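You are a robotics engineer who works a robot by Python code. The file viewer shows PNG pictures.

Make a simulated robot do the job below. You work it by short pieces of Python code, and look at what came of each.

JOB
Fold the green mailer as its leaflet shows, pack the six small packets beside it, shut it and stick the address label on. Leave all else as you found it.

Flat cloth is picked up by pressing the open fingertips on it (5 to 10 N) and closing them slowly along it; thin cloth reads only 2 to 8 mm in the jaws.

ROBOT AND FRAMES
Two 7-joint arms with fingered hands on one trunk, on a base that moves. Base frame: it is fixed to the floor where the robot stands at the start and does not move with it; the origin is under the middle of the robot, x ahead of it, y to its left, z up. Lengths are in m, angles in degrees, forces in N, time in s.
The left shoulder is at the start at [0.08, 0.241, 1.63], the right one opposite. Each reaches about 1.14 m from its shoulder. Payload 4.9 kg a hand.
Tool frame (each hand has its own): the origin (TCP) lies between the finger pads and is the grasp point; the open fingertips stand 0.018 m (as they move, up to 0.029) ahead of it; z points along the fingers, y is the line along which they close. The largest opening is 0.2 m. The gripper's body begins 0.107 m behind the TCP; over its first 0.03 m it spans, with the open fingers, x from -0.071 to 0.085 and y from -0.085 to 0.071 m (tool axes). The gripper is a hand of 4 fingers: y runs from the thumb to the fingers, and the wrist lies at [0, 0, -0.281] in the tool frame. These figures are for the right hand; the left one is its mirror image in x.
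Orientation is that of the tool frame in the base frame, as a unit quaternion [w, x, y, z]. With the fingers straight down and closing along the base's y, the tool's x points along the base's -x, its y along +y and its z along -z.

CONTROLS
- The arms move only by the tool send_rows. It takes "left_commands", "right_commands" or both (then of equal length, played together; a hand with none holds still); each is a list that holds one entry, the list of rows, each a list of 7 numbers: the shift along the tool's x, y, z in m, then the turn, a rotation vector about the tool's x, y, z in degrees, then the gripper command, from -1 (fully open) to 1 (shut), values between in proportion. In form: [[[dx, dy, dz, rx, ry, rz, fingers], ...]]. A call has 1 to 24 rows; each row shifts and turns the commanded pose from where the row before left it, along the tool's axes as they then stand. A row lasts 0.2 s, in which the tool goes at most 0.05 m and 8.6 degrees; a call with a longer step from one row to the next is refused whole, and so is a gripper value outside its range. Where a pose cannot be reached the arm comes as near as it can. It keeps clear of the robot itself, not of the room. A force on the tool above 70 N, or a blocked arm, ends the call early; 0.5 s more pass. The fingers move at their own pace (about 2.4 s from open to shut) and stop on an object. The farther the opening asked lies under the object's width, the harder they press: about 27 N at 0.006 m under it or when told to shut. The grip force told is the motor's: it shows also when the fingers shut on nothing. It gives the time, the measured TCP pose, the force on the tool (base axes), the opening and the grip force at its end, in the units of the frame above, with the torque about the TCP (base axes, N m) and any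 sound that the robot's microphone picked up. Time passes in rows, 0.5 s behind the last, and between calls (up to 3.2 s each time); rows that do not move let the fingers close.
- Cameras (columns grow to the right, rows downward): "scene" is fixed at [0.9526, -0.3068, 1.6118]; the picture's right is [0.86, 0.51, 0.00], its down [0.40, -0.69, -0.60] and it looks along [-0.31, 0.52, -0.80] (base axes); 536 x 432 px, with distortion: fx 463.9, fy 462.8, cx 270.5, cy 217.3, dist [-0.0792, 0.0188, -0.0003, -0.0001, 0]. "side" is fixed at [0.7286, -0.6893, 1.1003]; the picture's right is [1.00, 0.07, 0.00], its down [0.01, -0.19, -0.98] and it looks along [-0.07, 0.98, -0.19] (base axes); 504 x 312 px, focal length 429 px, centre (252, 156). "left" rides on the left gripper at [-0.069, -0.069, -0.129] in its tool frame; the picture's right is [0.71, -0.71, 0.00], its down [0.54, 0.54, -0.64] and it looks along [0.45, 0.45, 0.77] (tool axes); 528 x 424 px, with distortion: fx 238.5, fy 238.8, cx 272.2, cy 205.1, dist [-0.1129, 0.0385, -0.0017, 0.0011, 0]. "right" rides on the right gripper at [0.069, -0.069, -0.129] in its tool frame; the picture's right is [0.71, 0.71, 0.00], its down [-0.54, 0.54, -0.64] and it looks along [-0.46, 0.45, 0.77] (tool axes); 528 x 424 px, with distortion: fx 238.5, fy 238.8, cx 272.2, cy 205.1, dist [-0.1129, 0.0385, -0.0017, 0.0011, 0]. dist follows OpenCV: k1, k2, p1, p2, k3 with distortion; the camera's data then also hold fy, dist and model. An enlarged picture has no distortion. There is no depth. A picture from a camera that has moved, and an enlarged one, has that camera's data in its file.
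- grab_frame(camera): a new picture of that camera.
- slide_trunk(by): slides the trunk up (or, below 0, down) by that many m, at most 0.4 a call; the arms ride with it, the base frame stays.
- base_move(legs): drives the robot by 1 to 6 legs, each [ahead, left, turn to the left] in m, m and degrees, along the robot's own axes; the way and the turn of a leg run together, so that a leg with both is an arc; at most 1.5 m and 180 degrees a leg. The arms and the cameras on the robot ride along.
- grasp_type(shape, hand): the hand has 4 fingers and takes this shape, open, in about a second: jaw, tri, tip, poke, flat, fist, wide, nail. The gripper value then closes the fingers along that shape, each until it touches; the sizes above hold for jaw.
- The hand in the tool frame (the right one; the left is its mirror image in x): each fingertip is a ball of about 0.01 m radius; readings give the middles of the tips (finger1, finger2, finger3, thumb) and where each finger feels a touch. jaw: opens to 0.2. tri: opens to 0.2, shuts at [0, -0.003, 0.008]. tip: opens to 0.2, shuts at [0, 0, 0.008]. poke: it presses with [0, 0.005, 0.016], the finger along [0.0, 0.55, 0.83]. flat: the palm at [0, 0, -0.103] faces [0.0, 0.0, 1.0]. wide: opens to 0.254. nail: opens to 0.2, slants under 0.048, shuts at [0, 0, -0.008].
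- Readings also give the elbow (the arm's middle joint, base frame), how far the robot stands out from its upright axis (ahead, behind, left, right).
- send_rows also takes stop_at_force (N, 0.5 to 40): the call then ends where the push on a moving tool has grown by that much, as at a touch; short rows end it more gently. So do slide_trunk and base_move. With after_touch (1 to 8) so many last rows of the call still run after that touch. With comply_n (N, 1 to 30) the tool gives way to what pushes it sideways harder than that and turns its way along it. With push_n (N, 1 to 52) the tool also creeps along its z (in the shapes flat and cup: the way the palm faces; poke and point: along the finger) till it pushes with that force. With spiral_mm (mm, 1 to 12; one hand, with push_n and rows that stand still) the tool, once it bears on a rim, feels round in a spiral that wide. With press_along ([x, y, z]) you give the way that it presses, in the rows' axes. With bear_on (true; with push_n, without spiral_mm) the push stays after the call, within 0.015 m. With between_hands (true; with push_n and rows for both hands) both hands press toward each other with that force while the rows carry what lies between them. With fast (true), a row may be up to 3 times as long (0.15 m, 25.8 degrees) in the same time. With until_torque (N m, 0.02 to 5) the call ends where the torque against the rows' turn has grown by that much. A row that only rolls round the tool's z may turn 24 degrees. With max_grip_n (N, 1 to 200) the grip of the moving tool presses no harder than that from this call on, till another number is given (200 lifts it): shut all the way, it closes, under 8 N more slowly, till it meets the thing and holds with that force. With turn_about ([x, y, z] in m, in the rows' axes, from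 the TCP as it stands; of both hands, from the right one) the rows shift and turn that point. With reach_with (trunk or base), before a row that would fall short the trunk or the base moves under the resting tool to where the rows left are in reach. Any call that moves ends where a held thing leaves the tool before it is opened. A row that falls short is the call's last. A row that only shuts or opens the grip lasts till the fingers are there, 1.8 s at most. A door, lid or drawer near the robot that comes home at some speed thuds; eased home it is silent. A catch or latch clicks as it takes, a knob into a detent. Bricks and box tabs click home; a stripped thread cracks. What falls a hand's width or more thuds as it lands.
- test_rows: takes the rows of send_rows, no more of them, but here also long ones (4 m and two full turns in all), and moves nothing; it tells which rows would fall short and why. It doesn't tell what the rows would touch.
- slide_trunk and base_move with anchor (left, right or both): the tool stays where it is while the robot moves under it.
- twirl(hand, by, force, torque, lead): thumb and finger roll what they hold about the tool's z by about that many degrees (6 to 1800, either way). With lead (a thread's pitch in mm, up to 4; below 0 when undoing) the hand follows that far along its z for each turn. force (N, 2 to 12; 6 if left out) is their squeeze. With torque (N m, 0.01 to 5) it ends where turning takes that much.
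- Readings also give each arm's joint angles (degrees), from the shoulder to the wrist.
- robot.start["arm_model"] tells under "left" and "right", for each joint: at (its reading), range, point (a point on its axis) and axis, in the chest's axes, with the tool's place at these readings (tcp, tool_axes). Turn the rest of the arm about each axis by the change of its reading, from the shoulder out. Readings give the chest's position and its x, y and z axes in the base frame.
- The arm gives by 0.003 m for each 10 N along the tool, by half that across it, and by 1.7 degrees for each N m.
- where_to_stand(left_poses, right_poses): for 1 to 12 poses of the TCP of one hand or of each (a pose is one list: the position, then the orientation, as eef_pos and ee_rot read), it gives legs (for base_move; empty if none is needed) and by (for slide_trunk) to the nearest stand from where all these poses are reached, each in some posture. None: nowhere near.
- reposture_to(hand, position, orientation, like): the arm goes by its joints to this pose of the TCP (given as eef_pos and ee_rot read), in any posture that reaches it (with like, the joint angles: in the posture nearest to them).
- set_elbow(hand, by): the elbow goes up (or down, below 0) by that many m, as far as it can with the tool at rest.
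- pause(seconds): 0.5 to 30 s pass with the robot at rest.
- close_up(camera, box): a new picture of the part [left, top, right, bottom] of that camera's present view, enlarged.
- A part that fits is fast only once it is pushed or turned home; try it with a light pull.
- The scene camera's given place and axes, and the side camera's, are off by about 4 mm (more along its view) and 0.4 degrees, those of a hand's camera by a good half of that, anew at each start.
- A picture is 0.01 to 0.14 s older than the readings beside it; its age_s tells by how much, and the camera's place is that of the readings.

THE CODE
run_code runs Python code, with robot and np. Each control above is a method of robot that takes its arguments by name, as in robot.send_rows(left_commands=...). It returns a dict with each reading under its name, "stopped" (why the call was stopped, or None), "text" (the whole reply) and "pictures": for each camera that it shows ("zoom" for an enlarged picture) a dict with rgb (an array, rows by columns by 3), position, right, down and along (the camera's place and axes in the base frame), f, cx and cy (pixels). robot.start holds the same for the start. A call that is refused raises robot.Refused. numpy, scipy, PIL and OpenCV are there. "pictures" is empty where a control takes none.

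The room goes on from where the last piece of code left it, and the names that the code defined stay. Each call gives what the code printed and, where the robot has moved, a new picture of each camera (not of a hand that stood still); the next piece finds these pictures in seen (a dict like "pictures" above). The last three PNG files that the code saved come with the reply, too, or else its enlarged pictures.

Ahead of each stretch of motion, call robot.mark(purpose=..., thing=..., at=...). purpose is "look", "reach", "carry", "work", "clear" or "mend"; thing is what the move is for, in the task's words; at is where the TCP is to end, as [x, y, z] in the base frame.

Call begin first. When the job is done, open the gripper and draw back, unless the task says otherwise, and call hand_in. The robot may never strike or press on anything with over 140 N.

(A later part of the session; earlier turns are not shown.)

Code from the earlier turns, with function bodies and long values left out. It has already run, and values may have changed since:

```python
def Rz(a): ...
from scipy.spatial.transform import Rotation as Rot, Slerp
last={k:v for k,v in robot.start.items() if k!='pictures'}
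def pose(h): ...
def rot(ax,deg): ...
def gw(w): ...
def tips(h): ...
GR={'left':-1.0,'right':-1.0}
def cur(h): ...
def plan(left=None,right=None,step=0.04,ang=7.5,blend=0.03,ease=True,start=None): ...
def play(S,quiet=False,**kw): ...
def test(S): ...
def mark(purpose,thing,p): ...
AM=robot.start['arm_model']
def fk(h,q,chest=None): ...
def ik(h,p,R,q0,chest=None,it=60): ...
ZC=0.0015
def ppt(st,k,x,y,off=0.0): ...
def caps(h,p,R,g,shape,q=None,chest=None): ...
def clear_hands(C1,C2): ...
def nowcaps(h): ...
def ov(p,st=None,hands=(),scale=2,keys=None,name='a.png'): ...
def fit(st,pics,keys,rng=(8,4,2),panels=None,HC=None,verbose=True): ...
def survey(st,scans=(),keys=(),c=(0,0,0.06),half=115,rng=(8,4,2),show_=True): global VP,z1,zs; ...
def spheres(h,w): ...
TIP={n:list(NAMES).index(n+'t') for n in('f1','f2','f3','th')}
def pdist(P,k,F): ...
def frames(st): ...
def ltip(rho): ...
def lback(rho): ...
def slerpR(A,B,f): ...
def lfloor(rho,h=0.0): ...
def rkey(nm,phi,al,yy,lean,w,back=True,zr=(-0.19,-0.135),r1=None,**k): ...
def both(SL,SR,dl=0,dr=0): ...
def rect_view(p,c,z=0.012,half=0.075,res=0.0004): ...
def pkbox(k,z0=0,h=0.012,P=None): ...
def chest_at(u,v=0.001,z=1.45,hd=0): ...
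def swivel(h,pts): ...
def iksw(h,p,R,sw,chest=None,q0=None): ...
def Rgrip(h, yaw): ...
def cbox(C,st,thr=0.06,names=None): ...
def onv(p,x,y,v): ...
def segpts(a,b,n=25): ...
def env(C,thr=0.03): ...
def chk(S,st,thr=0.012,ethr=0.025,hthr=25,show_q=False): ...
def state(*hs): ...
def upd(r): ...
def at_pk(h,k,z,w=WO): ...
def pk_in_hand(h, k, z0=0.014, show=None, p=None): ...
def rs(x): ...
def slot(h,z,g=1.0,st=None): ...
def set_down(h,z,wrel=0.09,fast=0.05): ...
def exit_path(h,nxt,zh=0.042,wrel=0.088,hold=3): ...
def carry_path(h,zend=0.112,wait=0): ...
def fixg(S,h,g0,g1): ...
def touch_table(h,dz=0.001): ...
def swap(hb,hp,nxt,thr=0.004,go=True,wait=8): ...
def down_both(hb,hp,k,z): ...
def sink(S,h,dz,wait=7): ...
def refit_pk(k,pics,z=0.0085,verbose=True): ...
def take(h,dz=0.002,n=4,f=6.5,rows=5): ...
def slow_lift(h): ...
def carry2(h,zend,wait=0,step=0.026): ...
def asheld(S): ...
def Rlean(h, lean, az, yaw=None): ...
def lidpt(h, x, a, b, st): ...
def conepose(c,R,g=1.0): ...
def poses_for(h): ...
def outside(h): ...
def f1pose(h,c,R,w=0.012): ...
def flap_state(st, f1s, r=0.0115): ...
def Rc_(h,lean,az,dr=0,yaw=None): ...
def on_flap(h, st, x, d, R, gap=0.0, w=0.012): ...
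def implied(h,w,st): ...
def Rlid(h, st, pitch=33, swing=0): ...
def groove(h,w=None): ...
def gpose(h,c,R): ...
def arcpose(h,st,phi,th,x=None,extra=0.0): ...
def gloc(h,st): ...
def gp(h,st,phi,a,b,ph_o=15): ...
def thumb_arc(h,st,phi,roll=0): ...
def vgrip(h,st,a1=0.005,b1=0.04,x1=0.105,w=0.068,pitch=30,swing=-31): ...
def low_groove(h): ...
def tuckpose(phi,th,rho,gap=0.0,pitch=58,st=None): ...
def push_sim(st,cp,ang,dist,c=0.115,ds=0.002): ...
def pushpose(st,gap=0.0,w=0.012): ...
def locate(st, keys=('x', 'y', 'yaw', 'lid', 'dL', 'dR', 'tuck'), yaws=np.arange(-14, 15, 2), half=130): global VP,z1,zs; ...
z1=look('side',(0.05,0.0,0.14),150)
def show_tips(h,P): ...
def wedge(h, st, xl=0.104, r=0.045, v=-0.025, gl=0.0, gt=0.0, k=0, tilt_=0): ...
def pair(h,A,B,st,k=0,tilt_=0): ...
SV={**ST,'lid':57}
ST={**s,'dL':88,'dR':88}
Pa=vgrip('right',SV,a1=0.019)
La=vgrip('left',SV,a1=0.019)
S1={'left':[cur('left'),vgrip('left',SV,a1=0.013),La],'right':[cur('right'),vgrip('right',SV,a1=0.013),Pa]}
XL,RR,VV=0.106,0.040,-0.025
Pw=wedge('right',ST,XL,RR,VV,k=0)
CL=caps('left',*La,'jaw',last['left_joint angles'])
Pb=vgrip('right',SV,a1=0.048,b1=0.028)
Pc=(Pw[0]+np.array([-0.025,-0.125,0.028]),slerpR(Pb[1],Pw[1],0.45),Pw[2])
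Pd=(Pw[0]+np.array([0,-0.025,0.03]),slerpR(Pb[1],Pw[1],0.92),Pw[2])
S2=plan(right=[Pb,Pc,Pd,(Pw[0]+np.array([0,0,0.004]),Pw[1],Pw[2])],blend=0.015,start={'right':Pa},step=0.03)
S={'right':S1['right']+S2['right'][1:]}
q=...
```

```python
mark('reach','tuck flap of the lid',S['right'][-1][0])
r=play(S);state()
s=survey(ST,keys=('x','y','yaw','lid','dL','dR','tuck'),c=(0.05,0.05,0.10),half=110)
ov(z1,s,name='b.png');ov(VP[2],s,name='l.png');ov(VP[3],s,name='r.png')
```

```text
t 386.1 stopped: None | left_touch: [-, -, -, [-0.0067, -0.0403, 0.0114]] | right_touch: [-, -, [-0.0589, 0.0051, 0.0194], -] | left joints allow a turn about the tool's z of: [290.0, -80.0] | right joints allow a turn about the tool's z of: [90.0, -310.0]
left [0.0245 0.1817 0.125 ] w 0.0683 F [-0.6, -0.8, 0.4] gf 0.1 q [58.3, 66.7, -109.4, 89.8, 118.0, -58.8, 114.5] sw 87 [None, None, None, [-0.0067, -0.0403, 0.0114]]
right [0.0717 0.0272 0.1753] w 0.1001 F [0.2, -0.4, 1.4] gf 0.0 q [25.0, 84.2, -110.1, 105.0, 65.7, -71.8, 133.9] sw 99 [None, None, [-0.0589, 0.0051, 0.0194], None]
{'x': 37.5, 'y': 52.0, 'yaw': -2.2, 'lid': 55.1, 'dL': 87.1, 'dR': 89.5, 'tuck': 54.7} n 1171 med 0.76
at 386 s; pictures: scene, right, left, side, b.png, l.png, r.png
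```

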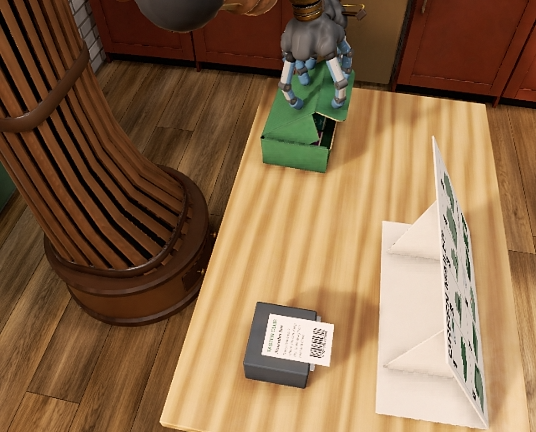

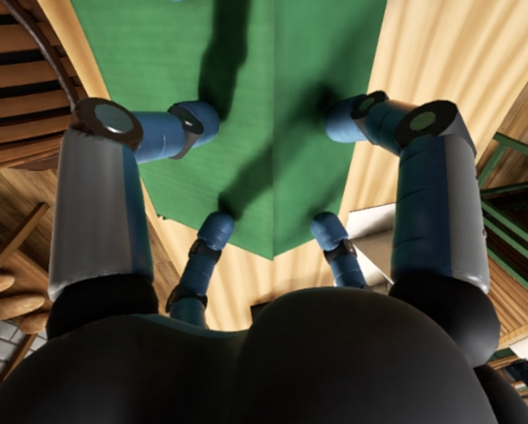

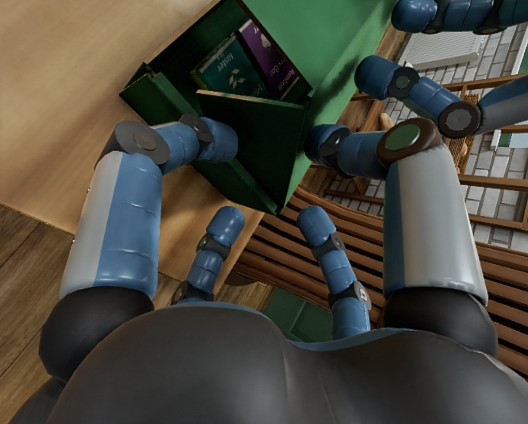

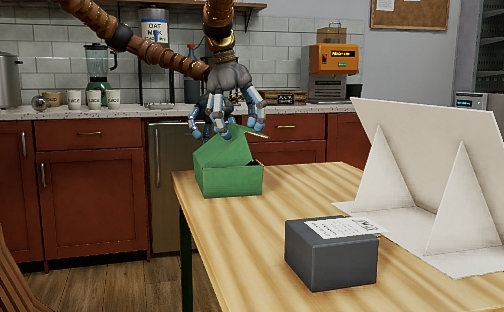

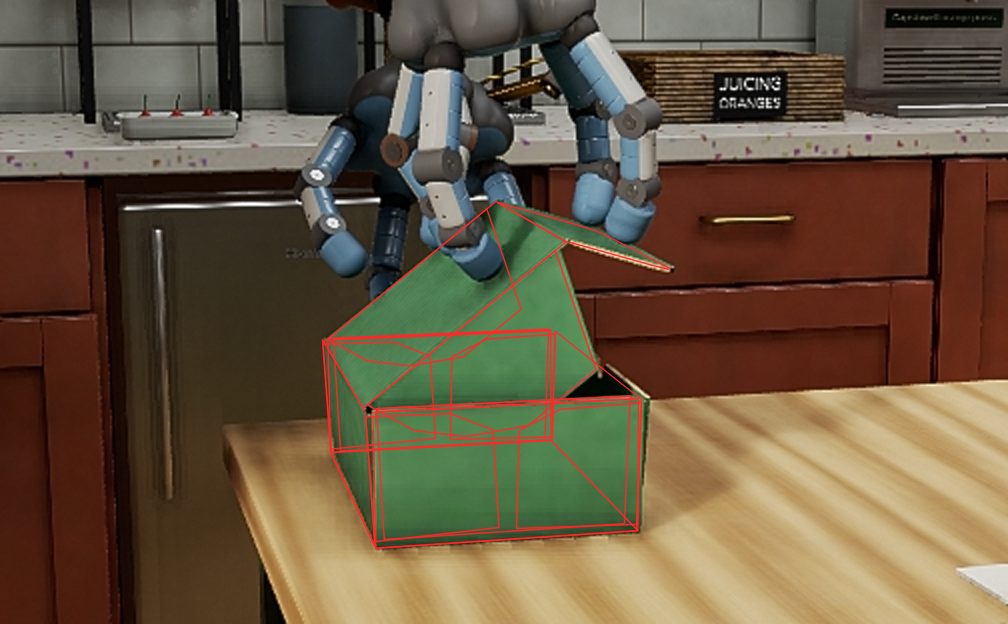

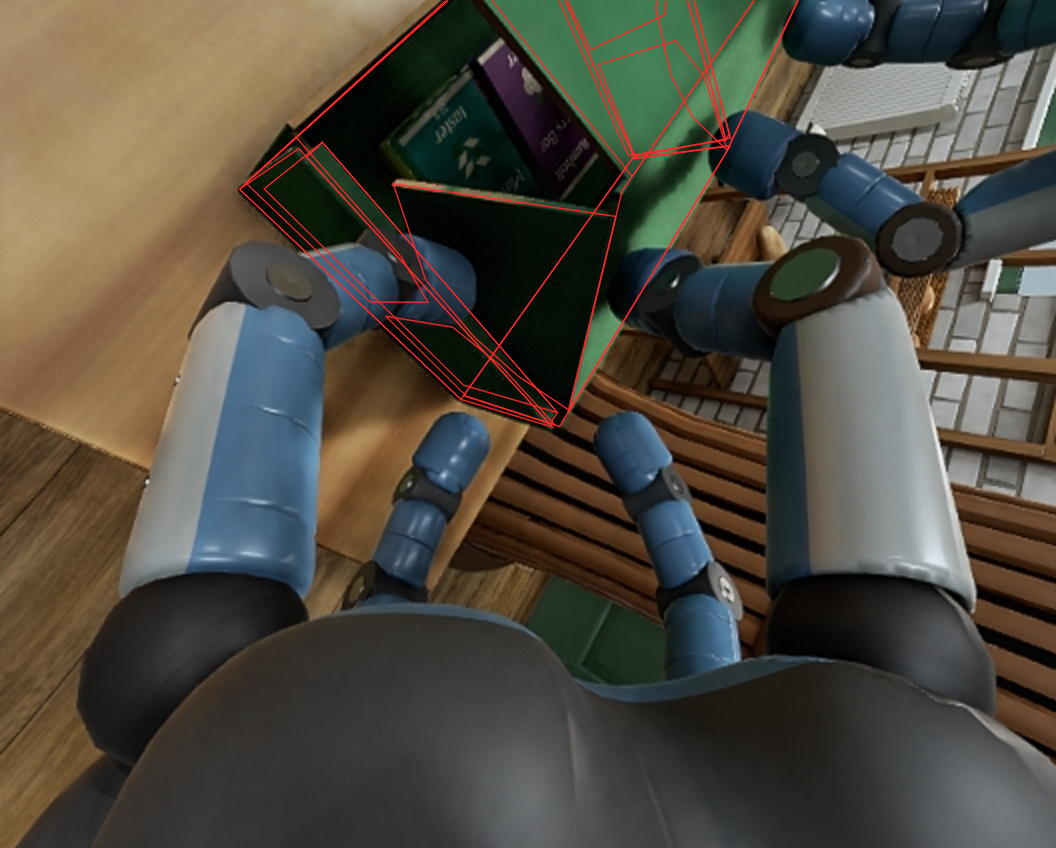

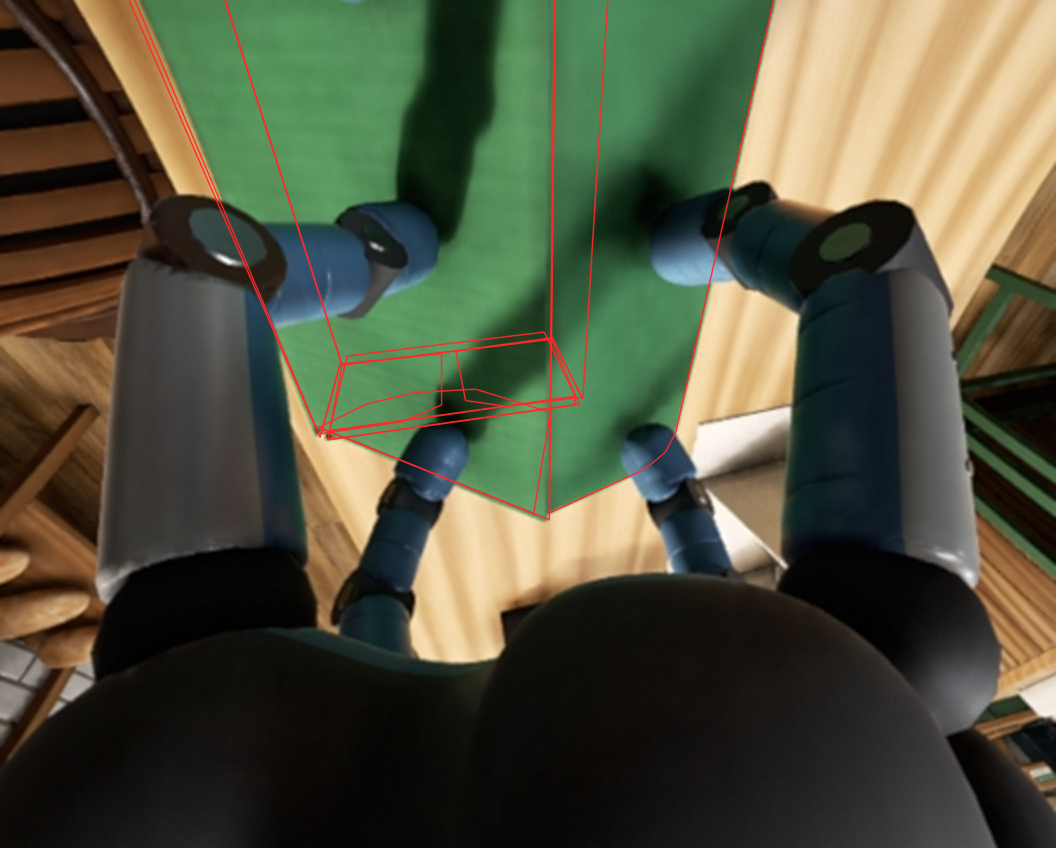

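```python
from scipy.optimize import brentq
ST={**s,'dL':88,'dR':88}
def wpose(ph,th,st=None,gl=0.002,gt=0.002):
    d=0.0125*np.radians(th-55)/2
    return wedge('right',{**(st or ST),'lid':ph,'tuck':th},0.106+d,0.043-d,VV,gl=gl,gt=gt,k=0)
wof=lambda P:0.1*(1-P[2])
for th in (55,62,70,80,90,100,110,114):print(th,round(wof(wpose(55,th)),4))
g0=GR['right'];print(0.1*(1-g0))
th0=brentq(lambda t:wof(wpose(55,t))-0.1*(1-g0),55,100)
ths=[brentq(lambda t:wof(wpose(55,t))-w,55,125) for w in 0.1*(1-g0)-0.0042*np.arange(1,9)]
print(th0,np.round(ths,1))
```

```text
55 0.1055
62 0.1021
70 0.0977
80 0.0918
90 0.0854
100 0.0785
110 0.0713
114 0.0683
0.09965641614713684
66.54284862467696 [ 74.   80.9  87.4  93.7  99.8 105.7 111.4 117.1]
at 386 s; pictures: none, as the robot has not moved
```

```python
P1=wpose(55,th0);P1=(P1[0],P1[1],g0);c0=cur('right')
mid=((c0[0]+P1[0])/2,slerpR(c0[1],P1[1],0.5),g0)
S={'right':[c0,mid,P1]+[wpose(55,t) for t in ths[:4]]}
mark('work','tuck flap of the lid',wpose(55,ths[6])[0])
r=play(S);state()
s=survey({**ST,'tuck':93},scans=[('tuck',np.arange(60,110,2),['tuck'])],keys=('x','y','yaw','lid','tuck'),c=(0.05,0.05,0.10),half=90)
ov(z1,s,name='b.png');ov(VP[2],s,name='l.png')
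```

```text
t 387.8 stopped: None | right_touch: [-, [-0.0062, 0.0586, 0.0205], -, -] | right joints allow a turn about the tool's z of: [60.0, -280.0]
left [0.0247 0.1819 0.1248] w 0.068 F [-0.2, 0.0, 0.2] gf 0.1 q [58.3, 66.6, -109.5, 89.7, 118.0, -58.8, 114.5] sw 87 None
right [0.0723 0.0257 0.1608] w 0.0858 F [0.5, 0.0, 2.5] gf 0.1 q [22.1, 80.0, -105.2, 87.2, 88.8, -77.5, 112.6] sw 95 [None, [-0.0062, 0.0586, 0.0205], None, None]
tuck best 84.0 score 0.066 median 0.049
{'x': 30.3, 'y': 53.4, 'yaw': -1.9, 'lid': 58.7, 'tuck': 76.1} n 1117 med 0.75
at 388 s; pictures: scene, right, side, a.png, b.png, l.png
```

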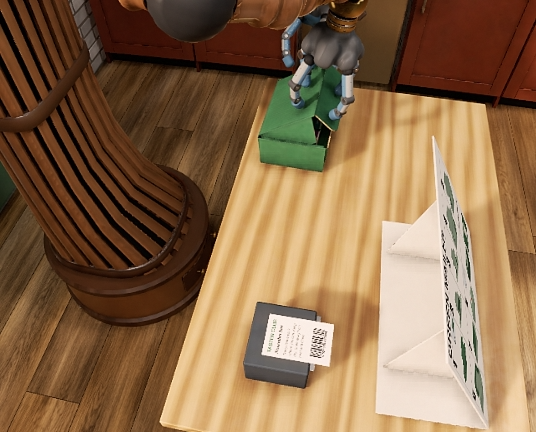

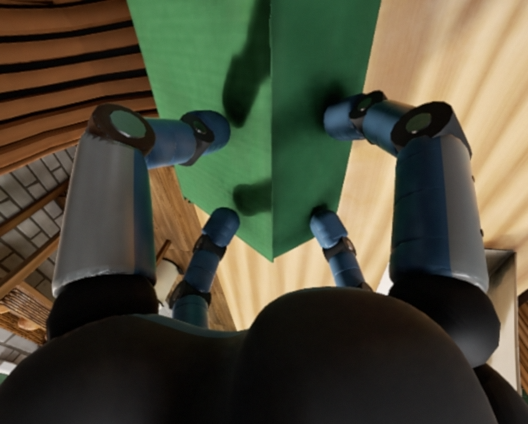

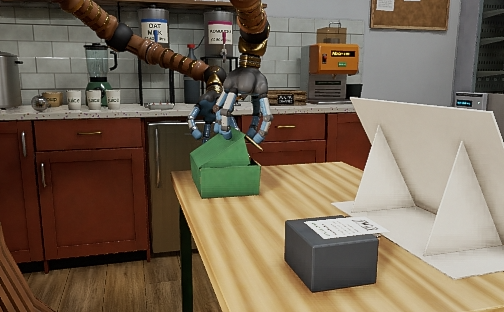

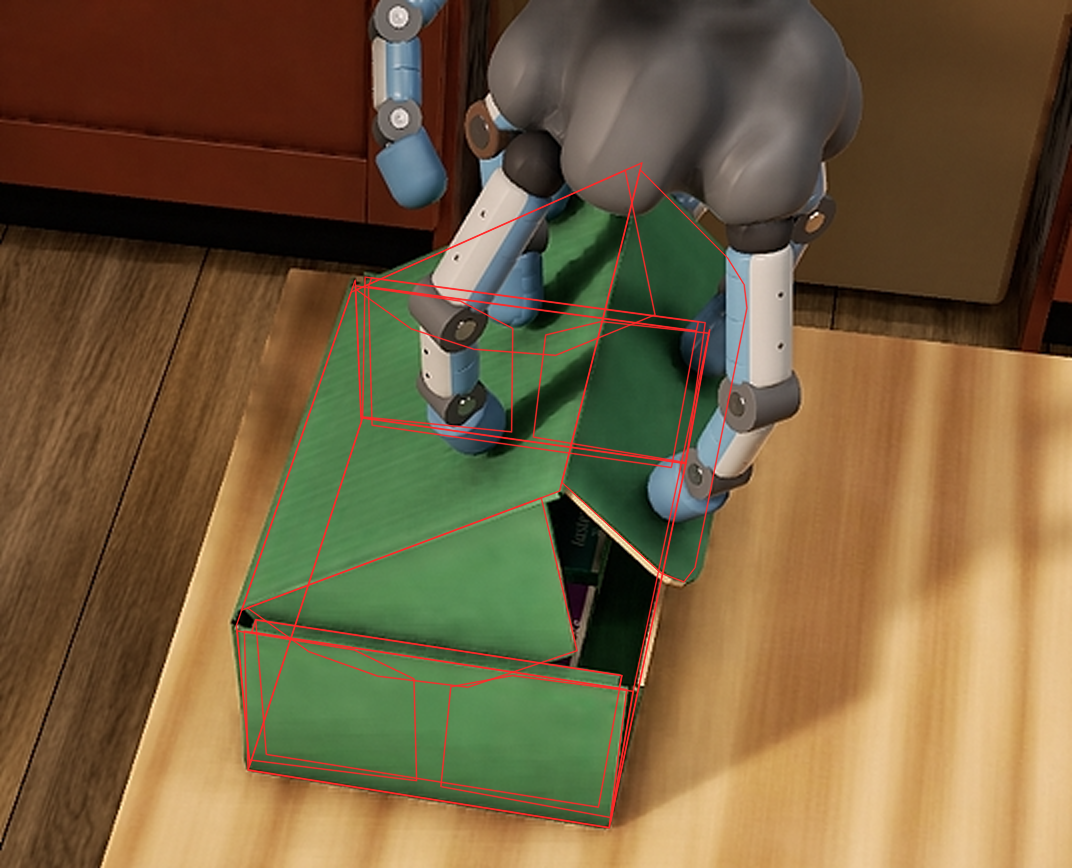

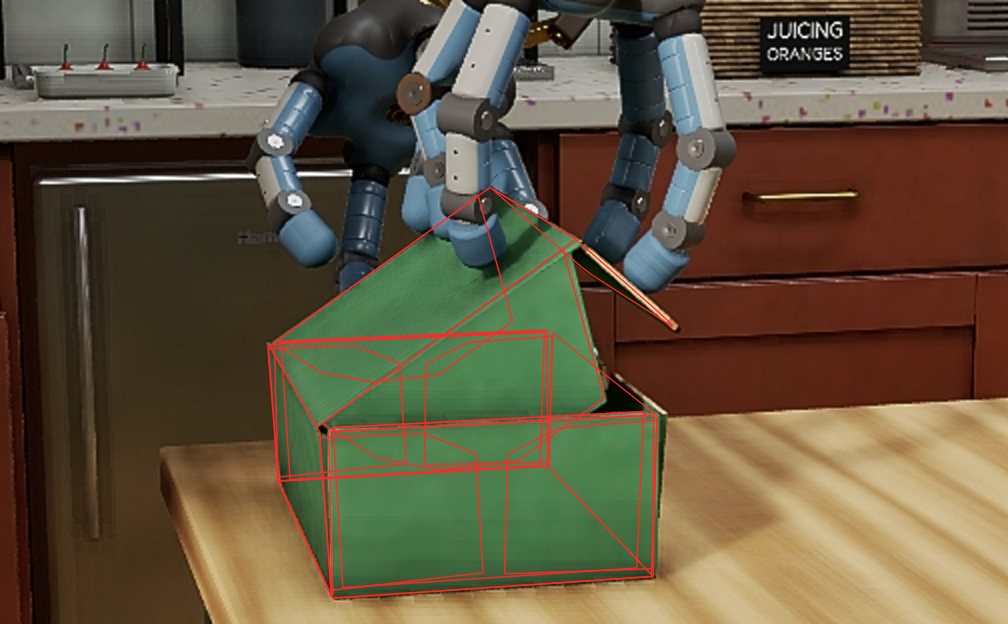

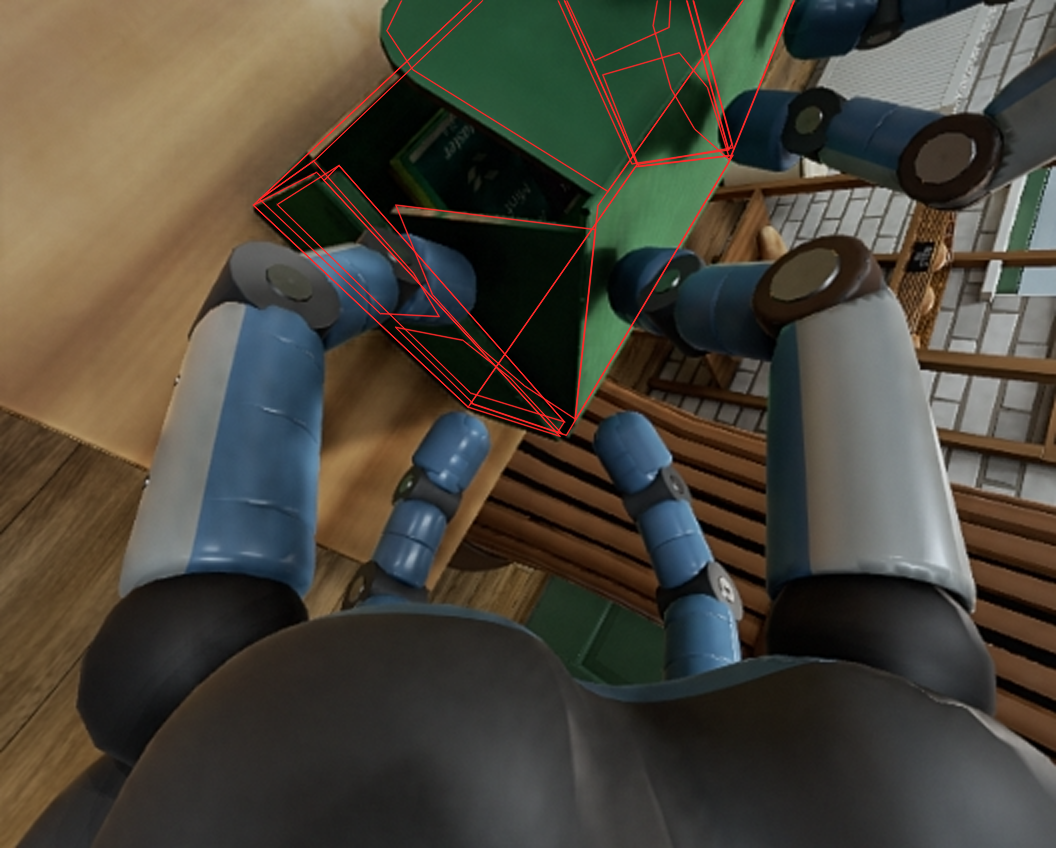

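```python
s=fit(s,VP,['x','y','yaw','lid','tuck','back','front'],rng=(4,2))
T=tips('right');F=frames(s)
for nm,t in zip(('f1','f2','f3','th'),T):
    o=[]
    for k in('lid','tuck'):
        R,tt=F[k];Q=R.T@(t-tt);o.append((k,round(-Q[0]-(0.156 if k=='lid' else 0.305),4),round(Q[1],4),round(-(Q[2]-ZC),4)))
    print(nm,t.round(4),o)
print(last['right_fingertips'])
```

```text
{'x': 30.3, 'y': 53.7, 'yaw': -1.9, 'lid': 59.7, 'tuck': 74.8, 'back': 86.5, 'front': 86.0} n 1115 med 0.77
f1 [0.1135 0.0662 0.1442] [('lid', np.float64(0.1723), np.float64(0.0153), np.float64(-0.0383)), ('tuck', np.float64(0.043), np.float64(0.0153), np.float64(0.0124))]
f2 [ 0.111  -0.0171  0.1446] [('lid', np.float64(0.1727), np.float64(-0.0681), np.float64(-0.0381)), ('tuck', np.float64(0.043), np.float64(-0.0681), np.float64(0.0129))]
f3 [ 0.0324 -0.0107  0.1575] [('lid', np.float64(0.1144), np.float64(-0.0643), np.float64(0.0163)), ('tuck', np.float64(-0.0248), np.float64(-0.0643), np.float64(-0.0291))]
th [0.0373 0.0632 0.1584] [('lid', np.float64(0.117), np.float64(0.0097), np.float64(0.0158)), ('tuck', np.float64(-0.0236), np.float64(0.0097), np.float64(-0.0268))]
[[0.0592, -0.0002, 0.0103], [0.0006, 0.0591, 0.0098], [-0.0533, 0.0002, 0.0092], [0.0004, -0.0507, 0.008]]
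at 388 s; pictures: none, as the robot has not moved
```

```python
ST={**s}
pL,RL=pose('left');wL=0.068
P,rad,N=spheres('left',wL);F=frames(ST)
tgt=ppt(ST,'back',-0.077-0.067,-0.012,-0.0135)
print(tgt)
res=[]
for a in range(-60,61,10):
  for b in range(-70,31,10):
    for c in range(-60,61,15):
        R=Rz(np.radians(a))@rot([0,1,0],b)@RL@rot([0,0,1],c)
        p=tgt-R@P[TIP['f1']];Q=P@R.T+p
        m=np.array([n not in('f1t','f1e') for n in N])
        d=min((pdist(Q,k,F)-rad)[m].min() for k in('back','lid','sL','dL'))
        zt=(Q[:,2]-rad).min()
        if d>0.003 and zt>0.02:
            m2=np.array([n[:2]!='f1' or n=='f1p' for n in N]);d2=min((pdist(Q,k,F)-rad)[m2].min() for k in('back','lid','sL','dL'))
            if d2>0.012:res.append((np.degrees(Rot.from_matrix(RL.T@R).magnitude()),a,b,c,d,d2,zt,p,R))
res.sort(key=lambda r:r[0])
for r_ in res[:12]:
    q,e=ik('left',r_[7],r_[8],last['left_joint angles'],None,200)
    print(np.round(r_[:7],3),r_[7].round(3),r_[8][:,2].round(2),q.round(),round(e,4),clear_hands(caps('left',r_[7],r_[8],gw(wL),'jaw',q),nowcaps('right')))
```

```text
[-0.0646  0.045   0.0676]
[ 79.451  40.    -50.    -60.      0.005   0.013   0.026] [-0.079  0.006  0.084] [ 0.77 -0.31 -0.56] [ 106.   31. -145.  106.   51.  -12.  171.] 0.1545 (62, 'thm/f3d')
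at 388 s; pictures: none, as the robot has not moved
```

```python
res=[];rng_=np.random.default_rng(0)
RV=Rot.from_rotvec(np.radians(rng_.uniform(-65,65,(5000,3))))
for rv in RV:
    ang=np.degrees(rv.magnitude())
    if ang>70:continue
    R=rv.as_matrix()@RL
    for f in('f1','f2','f3','th'):
        p=tgt-R@P[TIP[f]];Q=P@R.T+p
        if (Q[:,2]-rad).min()<0.018:continue
        D=np.min([pdist(Q,k,F)-rad for k in('back','lid','sL')],0)
        m=np.array([n not in(f+'t',f+'e',f+'d') for n in N])
        if D[m].min()>0.007 and D.min()>-0.0005:res.append((ang,f,D[m].min(),(Q[:,2]-rad).min(),p,R))
res.sort(key=lambda r:r[0]);print(len(res))
for r_ in res[:14]:
    q,e=ik('left',r_[4],r_[5],last['left_joint angles'],None,200)
    print(round(r_[0]),r_[1],np.round(r_[2:4],3),r_[4].round(3),r_[5][:,2].round(2),q.round(),round(e,4),clear_hands(caps('left',r_[4],r_[5],gw(wL),'jaw',q),nowcaps('right')))
```

```text
69
49 f2 [0.009 0.046] [-0.073  0.027  0.107] [ 0.57 -0.71 -0.41] [  99.   38. -142.  120.   27.  -23.  151.] 0.0001 (42, 'f1m/thd')
50 f2 [0.009 0.043] [-0.072  0.031  0.109] [ 0.57 -0.75 -0.35] [ 100.   38. -143.  118.   37.  -17.  144.] 0.0 (42, 'f1m/thd')
51 f2 [0.008 0.039] [-0.075  0.033  0.109] [ 0.54 -0.79 -0.29] [  95.   41. -142.  115.   53.   -9.  130.] 0.0001 (44, 'f1m/thd')
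53 f2 [0.008 0.053] [-0.075  0.016  0.1  ] [ 0.61 -0.56 -0.56] [  89.   37. -141.  124.    0.  -41.  165.] 0.0 (46, 'f1p/thm')
54 f2 [0.007 0.048] [-0.066  0.023  0.107] [ 0.69 -0.54 -0.48] [ 106.   31. -146.  124.    6.  -38.  171.] 0.0295 (43, 'f1m/thd')
55 f2 [0.011 0.049] [-0.073  0.02   0.104] [ 0.67 -0.58 -0.46] [  98.   35. -146.  123.   -2.  -32.  171.] 0.0051 (47, 'f1m/thd')
55 f2 [0.008 0.049] [-0.066  0.021  0.105] [ 0.7  -0.51 -0.5 ] [ 106.   30. -146.  124.    4.  -41.  171.] 0.0362 (43, 'f1m/thd')
55 f2 [0.007 0.044] [-0.067  0.03   0.11 ] [ 0.7  -0.61 -0.37] [ 106.   34. -146.  120.   16.  -24.  167.] 0.0221 (46, 'f1m/thd')
56 f2 [0.012 0.045] [-0.071  0.027  0.108] [ 0.69 -0.62 -0.37] [ 106.   34. -146.  120.   18.  -23.  158.] 0.0243 (46, 'f1m/thd')
56 f2 [0.008 0.033] [-0.077  0.036  0.11 ] [ 0.59 -0.79 -0.19] [  87.   46. -144.  112.   73.    7.  114.] 0.0 (48, 'f1m/thd')
56 f2 [0.012 0.04 ] [-0.071  0.031  0.11 ] [ 0.68 -0.67 -0.3 ] [ 106.   35. -146.  117.   30.  -16.  150.] 0.0213 (48, 'f1m/thd')
56 f2 [0.01  0.047] [-0.076  0.023  0.105] [ 0.67 -0.63 -0.4 ] [ 106.   33. -146.  120.   20.  -26.  145.] 0.0226 (49, 'f1m/thd')
56 f2 [0.011 0.037] [-0.073  0.033  0.11 ] [ 0.66 -0.71 -0.26] [ 106.   36. -146.  116.   46.  -12.  133.] 0.0178 (48, 'f1m/thd')
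58 f2 [0.009 0.046] [-0.066  0.026  0.108] [ 0.74 -0.53 -0.42] [ 106.   31. -146.  122.    7.  -33.  171.] 0.0337 (46, 'f1m/thd')
at 388 s; pictures: none, as the robot has not moved
```

```python
rg=np.array(AM['left']['range'],float)
for vb in(0.03,0.06,0.085):
    tgt=ppt(ST,'back',-0.077-0.066,vb,-0.0135);res=[]
    for rv in RV:
        ang=np.degrees(rv.magnitude())
        if ang>55:continue
        R=rv.as_matrix()@RL
        for f in('f1','f2'):
            p=tgt-R@P[TIP[f]];Q=P@R.T+p
            if (Q[:,2]-rad).min()<0.018:continue
            D=np.min([pdist(Q,k,F)-rad for k in('back','lid','sL')],0)
            m=np.array([n not in(f+'t',f+'e',f+'d') for n in N])
            if D[m].min()>0.005 and D.min()>-0.001:res.append((ang,f,D[m].min(),(Q[:,2]-rad).min(),p,R))
    res.sort(key=lambda r:r[0]);print(vb,len(res))
    for r_ in res[:5]:
        q,e=ik('left',r_[4],r_[5],last['left_joint angles'],None,200)
        print(round(r_[0]),r_[1],np.round(r_[2:4],3),r_[4].round(3),r_[5][:,2].round(2),q.round(),round(e,4),clear_hands(caps('left',r_[4],r_[5],gw(wL),'jaw',q),nowcaps('right')))
    globals()['BS%d'%(vb*1000)]=res[:5]
print(RL[:,2])
```

```text
0.03 21
42 f2 [0.006 0.048] [-0.072  0.065  0.105] [ 0.45 -0.72 -0.52] [  87.   47. -134.  121.   38.  -27.  147.] 0.0 (41, 'f1m/thm')
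46 f2 [0.005 0.041] [-0.074  0.075  0.108] [ 0.45 -0.83 -0.32] [  88.   50. -137.  114.   94.  -11.   96.] 0.0001 (48, 'f1m/thm')
46 f2 [0.006 0.039] [-0.073  0.076  0.109] [ 0.45 -0.84 -0.3 ] [  94.   45. -136.  113.   99.  -17.   89.] 0.0 (49, 'f1m/thm')
47 f2 [0.005 0.032] [-0.072  0.082  0.11 ] [ 0.4  -0.89 -0.2 ] [ 103.   39. -134.  108.  111.  -32.   75.] 0.0 (52, 'f1m/thm')
49 f2 [0.005 0.033] [-0.07   0.081  0.11 ] [ 0.49 -0.84 -0.23] [ 103.   40. -139.  111.  106.  -22.   83.] 0.0 (56, 'f1d/thd')
0.06 21
42 f2 [0.006 0.048] [-0.071  0.095  0.105] [ 0.45 -0.72 -0.52] [  88.   50. -134.  121.   44.  -24.  143.] 0.0001 (53, 'f1m/thm')
46 f2 [0.005 0.041] [-0.073  0.105  0.108] [ 0.45 -0.83 -0.32] [  96.   47. -136.  114.   99.  -19.   87.] 0.0 (63, 'f1d/thm')
46 f2 [0.006 0.039] [-0.072  0.106  0.109] [ 0.45 -0.84 -0.3 ] [  99.   45. -135.  112.  103.  -23.   84.] 0.0 (64, 'f1d/thm')
47 f2 [0.005 0.032] [-0.071  0.112  0.11 ] [ 0.4  -0.89 -0.2 ] [ 105.   40. -133.  107.  113.  -36.   74.] 0.0 (67, 'f1d/thm')
49 f2 [0.005 0.033] [-0.069  0.111  0.11 ] [ 0.49 -0.84 -0.23] [ 106.   41. -137.  111.  110.  -25.   80.] 0.0001 (69, 'f1d/thm')
0.085 21
42 f2 [0.006 0.048] [-0.07   0.12   0.105] [ 0.45 -0.72 -0.52] [  89.   53. -134.  121.   50.  -22.  138.] 0.0 (69, 'f1m/thm')
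46 f2 [0.005 0.041] [-0.072  0.13   0.108] [ 0.45 -0.83 -0.32] [ 100.   47. -135.  113.  102.  -24.   83.] 0.0 (77, 'f1d/thm')
46 f2 [0.006 0.039] [-0.071  0.131  0.109] [ 0.45 -0.84 -0.3 ] [ 103.   45. -134.  112.  105.  -27.   80.] 0.0 (78, 'f1d/thm')
47 f2 [0.005 0.032] [-0.07   0.137  0.11 ] [ 0.4  -0.89 -0.2 ] [ 106.   41. -132.  106.  116.  -38.   72.] 0.0 (81, 'f1d/thm')
49 f2 [0.005 0.033] [-0.068  0.136  0.11 ] [ 0.49 -0.84 -0.23] [ 106.   43. -136.  110.  115.  -27.   76.] 0.0 (81, 'thd/thm')
[-0.1754 -0.7345 -0.6556]
at 388 s; pictures: none, as the robot has not moved
```

```python
RB=BS30[0][5]
def backstop(st,gap=0.0,vb=0.04):
    t=ppt(st,'back',-0.077-0.066,vb,-0.0135-gap);return (t-RB@P[TIP['f2']],RB,GR['left'])
PB=backstop(ST,0.0005);gL=GR['left']
W=[(pL+np.array([-0.065,0.014,0.012]),slerpR(RL,RB,0.4),gL),(PB[0]+np.array([-0.018,0.06,0.012]),slerpR(RL,RB,0.9),gL),backstop(ST,0.012),PB]
S=plan(left=W,blend=0.015,step=0.035)
q=last['left_joint angles'];CR=nowcaps('right')
for i,Pp in enumerate(S['left']):
    q,e=ik('left',Pp[0],Pp[1],q,None,200);C=caps('left',*Pp,'jaw',q);cb=cbox(C,ST,0.02)
    print(i,q.round(),round(e,4),{k:cb[k] for k in sorted(cb,key=cb.get)[:5]},clear_hands(C,CR))
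test(S);print(show_tips('left',PB))
```

```text
0 [  58.   66. -109.   89.  118.  -59.  114.] 0.0 {'thd:lid': 2, 'tht:lid': 2, 'f1d:dL': 5, 'f1t:dL': 6, 'thd:dL': 7} (44, 'thm/thm')
1 [  62.   67. -111.   94.  115.  -55.  115.] 0.0 {'f1d:dL': 9, 'f1t:dL': 10, 'thd:lid': 13, 'tht:lid': 13, 'thd:dL': 15} (46, 'thm/thm')
2 [  69.   67. -115.  104.  108.  -46.  117.] 0.0001 {'f1d:lid': 18, 'f1t:lid': 18, 'f1d:dL': 18, 'f1t:dL': 18} (59, 'thm/thm')
3 [  76.   68. -120.  112.  100.  -38.  119.] 0.0001 {} (74, 'thm/thp')
4 [  78.   67. -126.  118.   87.  -28.  125.] 0.0 {'f1d:lid': 13, 'f1d:dL': 13, 'f2t:back': 14, 'f1t:lid': 14, 'f1t:dL': 14} (80, 'thm/thm')
5 [  83.   63. -131.  122.   67.  -23.  136.] 0.0 {'f2d:back': 14, 'f2d:eBL': 15, 'f2t:back': 16, 'f2d:lid': 16, 'f2t:lid': 17} (85, 'f1d/thm')
6 [  89.   55. -134.  123.   52.  -25.  139.] 0.0 {'f2d:back': 20} (74, 'f1m/thm')
7 [  92.   48. -135.  122.   45.  -27.  140.] 0.0001 {'f2d:back': 14, 'f1d:lid': 14, 'f2t:back': 15, 'f1t:lid': 15, 'f2d:lid': 16} (56, 'f1m/thm')
8 [  91.   46. -134.  121.   44.  -28.  140.] 0.0 {'f2d:back': 1, 'f2t:back': 3, 'f1d:lid': 6, 'f2d:lid': 6, 'f2m:back': 7} (44, 'f1m/thm')
every row is in reach
left fingertips at the last pose, as now bent (base frame): [[0.501, 0.516, 0.898], [0.465, 0.518, 0.847], [0.436, 0.466, 0.866], [0.473, 0.464, 0.916]]
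({'f1': [-0.029, 0.082, 0.117], 'f2': [-0.063, 0.097, 0.067], 'f3': [-0.107, 0.057, 0.084], 'th': [-0.073, 0.042, 0.135]}, [-0.199, 0.279, 0.251])
at 388 s; pictures: scene, side
```

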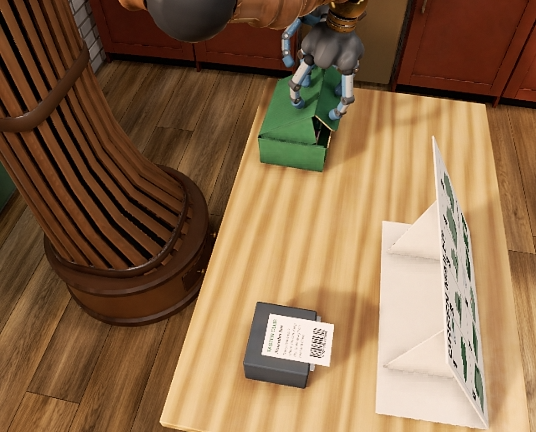

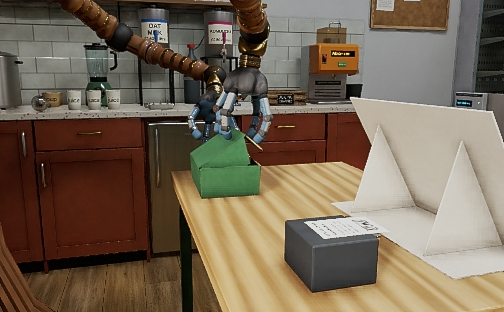

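```python
S=plan(left=W,blend=0.015,step=0.028)
mark('reach','back wall of the mailer, to steady it',PB[0])
r=play(S);state()
s=survey(ST,keys=('x','y','yaw','lid','tuck'),c=(0.02,0.05,0.10),half=100)
ov(z1,s,name='b.png')
```

```text
t 390.2 stopped: None | left_touch: [-, [-0.0045, 0.0416, 0.0197], -, -] | right_touch: [[0.0495, -0.005, 0.0189], [-0.0049, 0.0498, 0.0193], -, -] | left joints allow a turn about the tool's z of: [360.0, -50.0]
left [-0.0721  0.0749  0.105 ] w 0.0683 F [-1.2, -1.1, -0.3] gf 0.0 q [92.4, 45.2, -134.2, 121.7, 45.2, -29.3, 137.8] sw 57 [None, [-0.0045, 0.0416, 0.0197], None, None]
right [0.0725 0.0259 0.1609] w 0.0839 F [1.9, -0.4, 0.7] gf 0.1 q [22.0, 80.0, -105.1, 86.9, 88.8, -77.5, 112.6] sw 95 [[0.0495, -0.005, 0.0189], [-0.0049, 0.0498, 0.0193], None, None]
{'x': 26.9, 'y': 52.9, 'yaw': -1.9, 'lid': 59.0, 'tuck': 75.2} n 1007 med 0.9
at 390 s; pictures: scene, left, side, a.png, b.png
```

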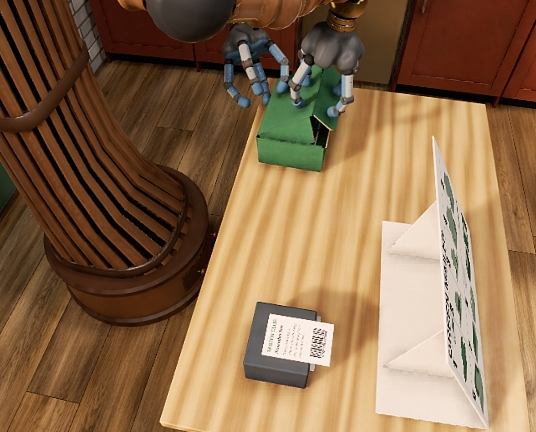

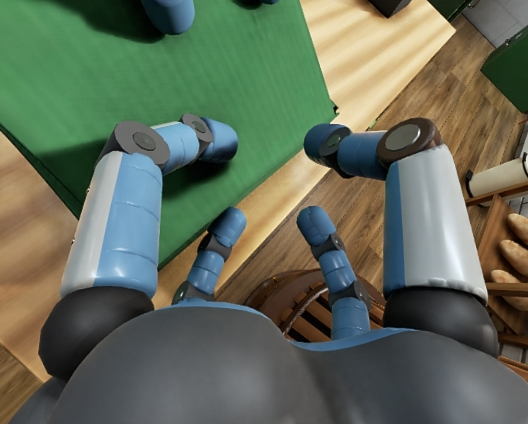

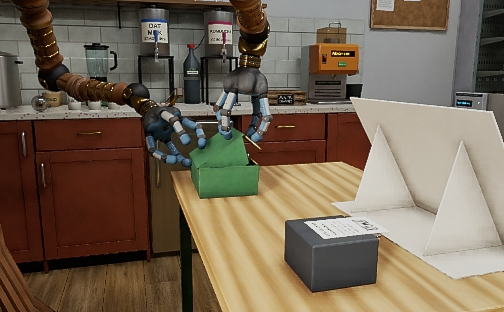

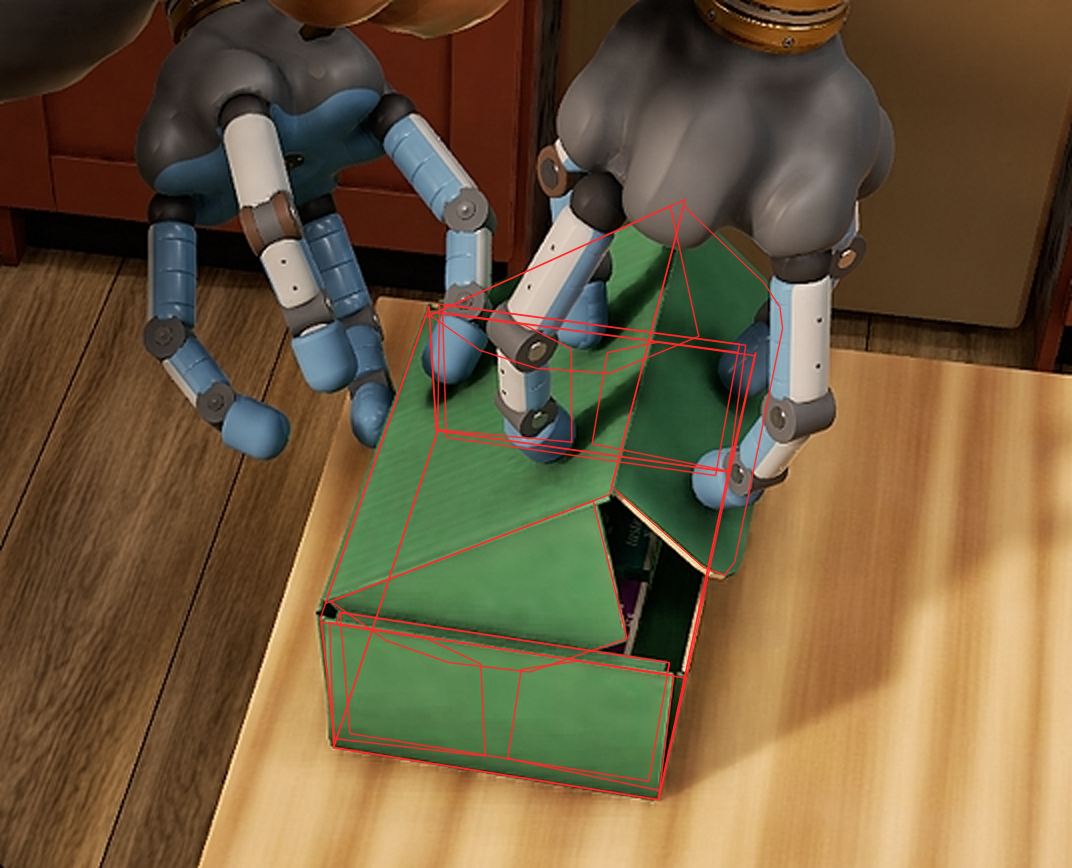

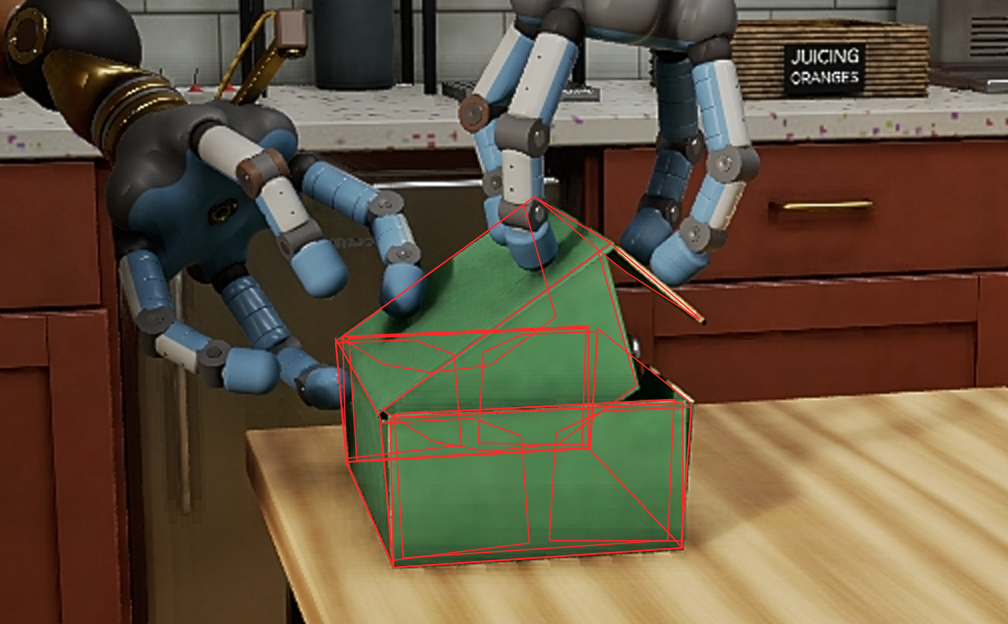

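```python
ST={**s}
T=tips('right');F=frames(ST)
for nm,t in zip(('f1','f2','f3','th'),T):
    o=[]
    for k in('lid','tuck'):
        R,tt=F[k];Q=R.T@(t-tt);o.append((k,round(float(-Q[0]-(0.156 if k=='lid' else 0.305)),4),round(float(Q[1]),4),round(float(-(Q[2]-ZC)),4)))
    print(nm,t.round(4),o)
print(last['right_fingertips'])
gR=GR['right'];sep=(0.1*(1-gR)+0.02)/np.sqrt(2)
def wpose2(ph,th,r,gl=0.003,gt=0.0,st=None,sep=sep):
    st={**(st or ST),'lid':ph,'tuck':th};B=ppt(st,'tuck',-0.305-r,VV,-(0.0125+gt))
    fA=lambda x:ppt(st,'lid',-0.156-x,VV,-(0.0125+gl))
    x=brentq(lambda x:np.linalg.norm(fA(x)-B)-sep,0.04,0.149);p,R,g=pair('right',fA(x),B,st,0)
    return (p,R,gR)
ths=[80,86,92,98,104,109,112]
S={'right':[cur('right')]+[wpose2(58.3,t,0.042-0.003*(t-75)/37) for t in ths]}
print([ (np.linalg.norm(a[0]-b[0]).round(4),np.degrees(Rot.from_matrix(a[1].T@b[1]).magnitude()).round(1)) for a,b in zip(S['right'][:-1],S['right'][1:])])
print((wpose2(59,75.2,0.042)[0]-cur('right')[0]).round(4))
q=last['right_joint angles'];CLn=nowcaps('left')
for Pp in S['right'][1:]+[wpose2(70,112,0.039)]:
    q,e=ik('right',Pp[0],Pp[1],q,None,200);print(q.round(),round(e,4),clear_hands(CLn,caps('right',*Pp,'jaw',q)))
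```

```text
f1 [0.1093 0.0609 0.1472] [('lid', 0.1728, 0.0108, -0.0379), ('tuck', 0.0427, 0.0108, 0.0134)]
f2 [ 0.1053 -0.0116  0.1471] [('lid', 0.1715, -0.0618, -0.0371), ('tuck', 0.0416, -0.0618, 0.0123)]
f3 [ 0.034  -0.009   0.1582] [('lid', 0.1191, -0.0616, 0.0126), ('tuck', -0.0198, -0.0616, -0.0257)]
th [0.0375 0.0634 0.1586] [('lid', 0.1201, 0.0108, 0.0123), ('tuck', -0.0193, 0.0108, -0.0247)]
[[0.0519, 0.0007, 0.0082], [-0.0004, 0.051, 0.0083], [-0.0514, -0.0001, 0.0083], [0.0004, -0.0507, 0.008]]
[(np.float64(0.0021), np.float64(4.2)), (np.float64(0.0034), np.float64(1.6)), (np.float64(0.0037), np.float64(1.1)), (np.float64(0.004), np.float64(0.6)), (np.float64(0.0042), np.float64(0.0)), (np.float64(0.0037), np.float64(0.4)), (np.float64(0.0023), np.float64(0.4))]
[0.0007 0.0004 0.0014]
[  20.   79. -104.   81.   93.  -80.  108.] 0.0 (46, 'f1m/thd')
[  20.   79. -104.   80.   94.  -81.  107.] 0.0002 (44, 'f1m/thd')
[  19.   78. -104.   79.   95.  -82.  106.] 0.0001 (41, 'f1m/thd')
[  19.   78. -104.   79.   95.  -82.  106.] 0.0 (38, 'f1m/thd')
[  19.   78. -104.   79.   95.  -82.  106.] 0.0 (34, 'f1m/thd')
[  20.   78. -104.   80.   95.  -81.  107.] 0.0001 (30, 'f1m/thd')
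[  20.   78. -105.   81.   94.  -81.  108.] 0.0 (28, 'f1m/thd')
[  13.   74. -103.   62.  103.  -88.   95.] 0.0 (33, 'f1m/thm')
at 390 s; pictures: none, as the robot has not moved
```

```python
S={'right':[cur('right')]+[wpose2(58.3,t,0.042-0.004*(t-75)/37) for t in ths]}
mark('work','tuck flap of the lid',S['right'][-1][0])
r=play(S);state()
s=survey({**ST,'tuck':108},scans=[('tuck',np.arange(80,122,2),['tuck'])],keys=('x','y','yaw','lid','tuck'),c=(0.04,0.05,0.10),half=90)
ov(z1,s,name='b.png');ov(VP[3],s,name='r.png')
```

```text
t 392.0 stopped: None | left_touch: [-, [-0.005, 0.0419, 0.0202], -, -] | right_touch: [[0.0499, -0.0062, 0.0192], [-0.0067, 0.0501, 0.0195], -, -] | right joints allow a turn about the tool's z of: [60.0, -280.0]
left [-0.0723  0.0752  0.1049] w 0.0685 F [-2.7, -0.5, -1.2] gf 0.0 q [92.4, 45.2, -134.3, 121.4, 45.3, -29.2, 137.8] sw 57 [None, [-0.005, 0.0419, 0.0202], None, None]
right [0.0536 0.027  0.1483] w 0.084 F [3.8, 1.3, 3.0] gf 0.1 q [20.9, 78.3, -105.3, 83.8, 93.0, -79.7, 110.2] sw 94 [[0.0499, -0.0062, 0.0192], [-0.0067, 0.0501, 0.0195], None, None]
tuck best 108.0 score 0.129 median 0.097
{'x': 27.0, 'y': 53.4, 'yaw': -2.0, 'lid': 58.8, 'tuck': 110.7} n 979 med 0.84
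at 392 s; pictures: scene, right, side, a.png, b.png, r.png
```

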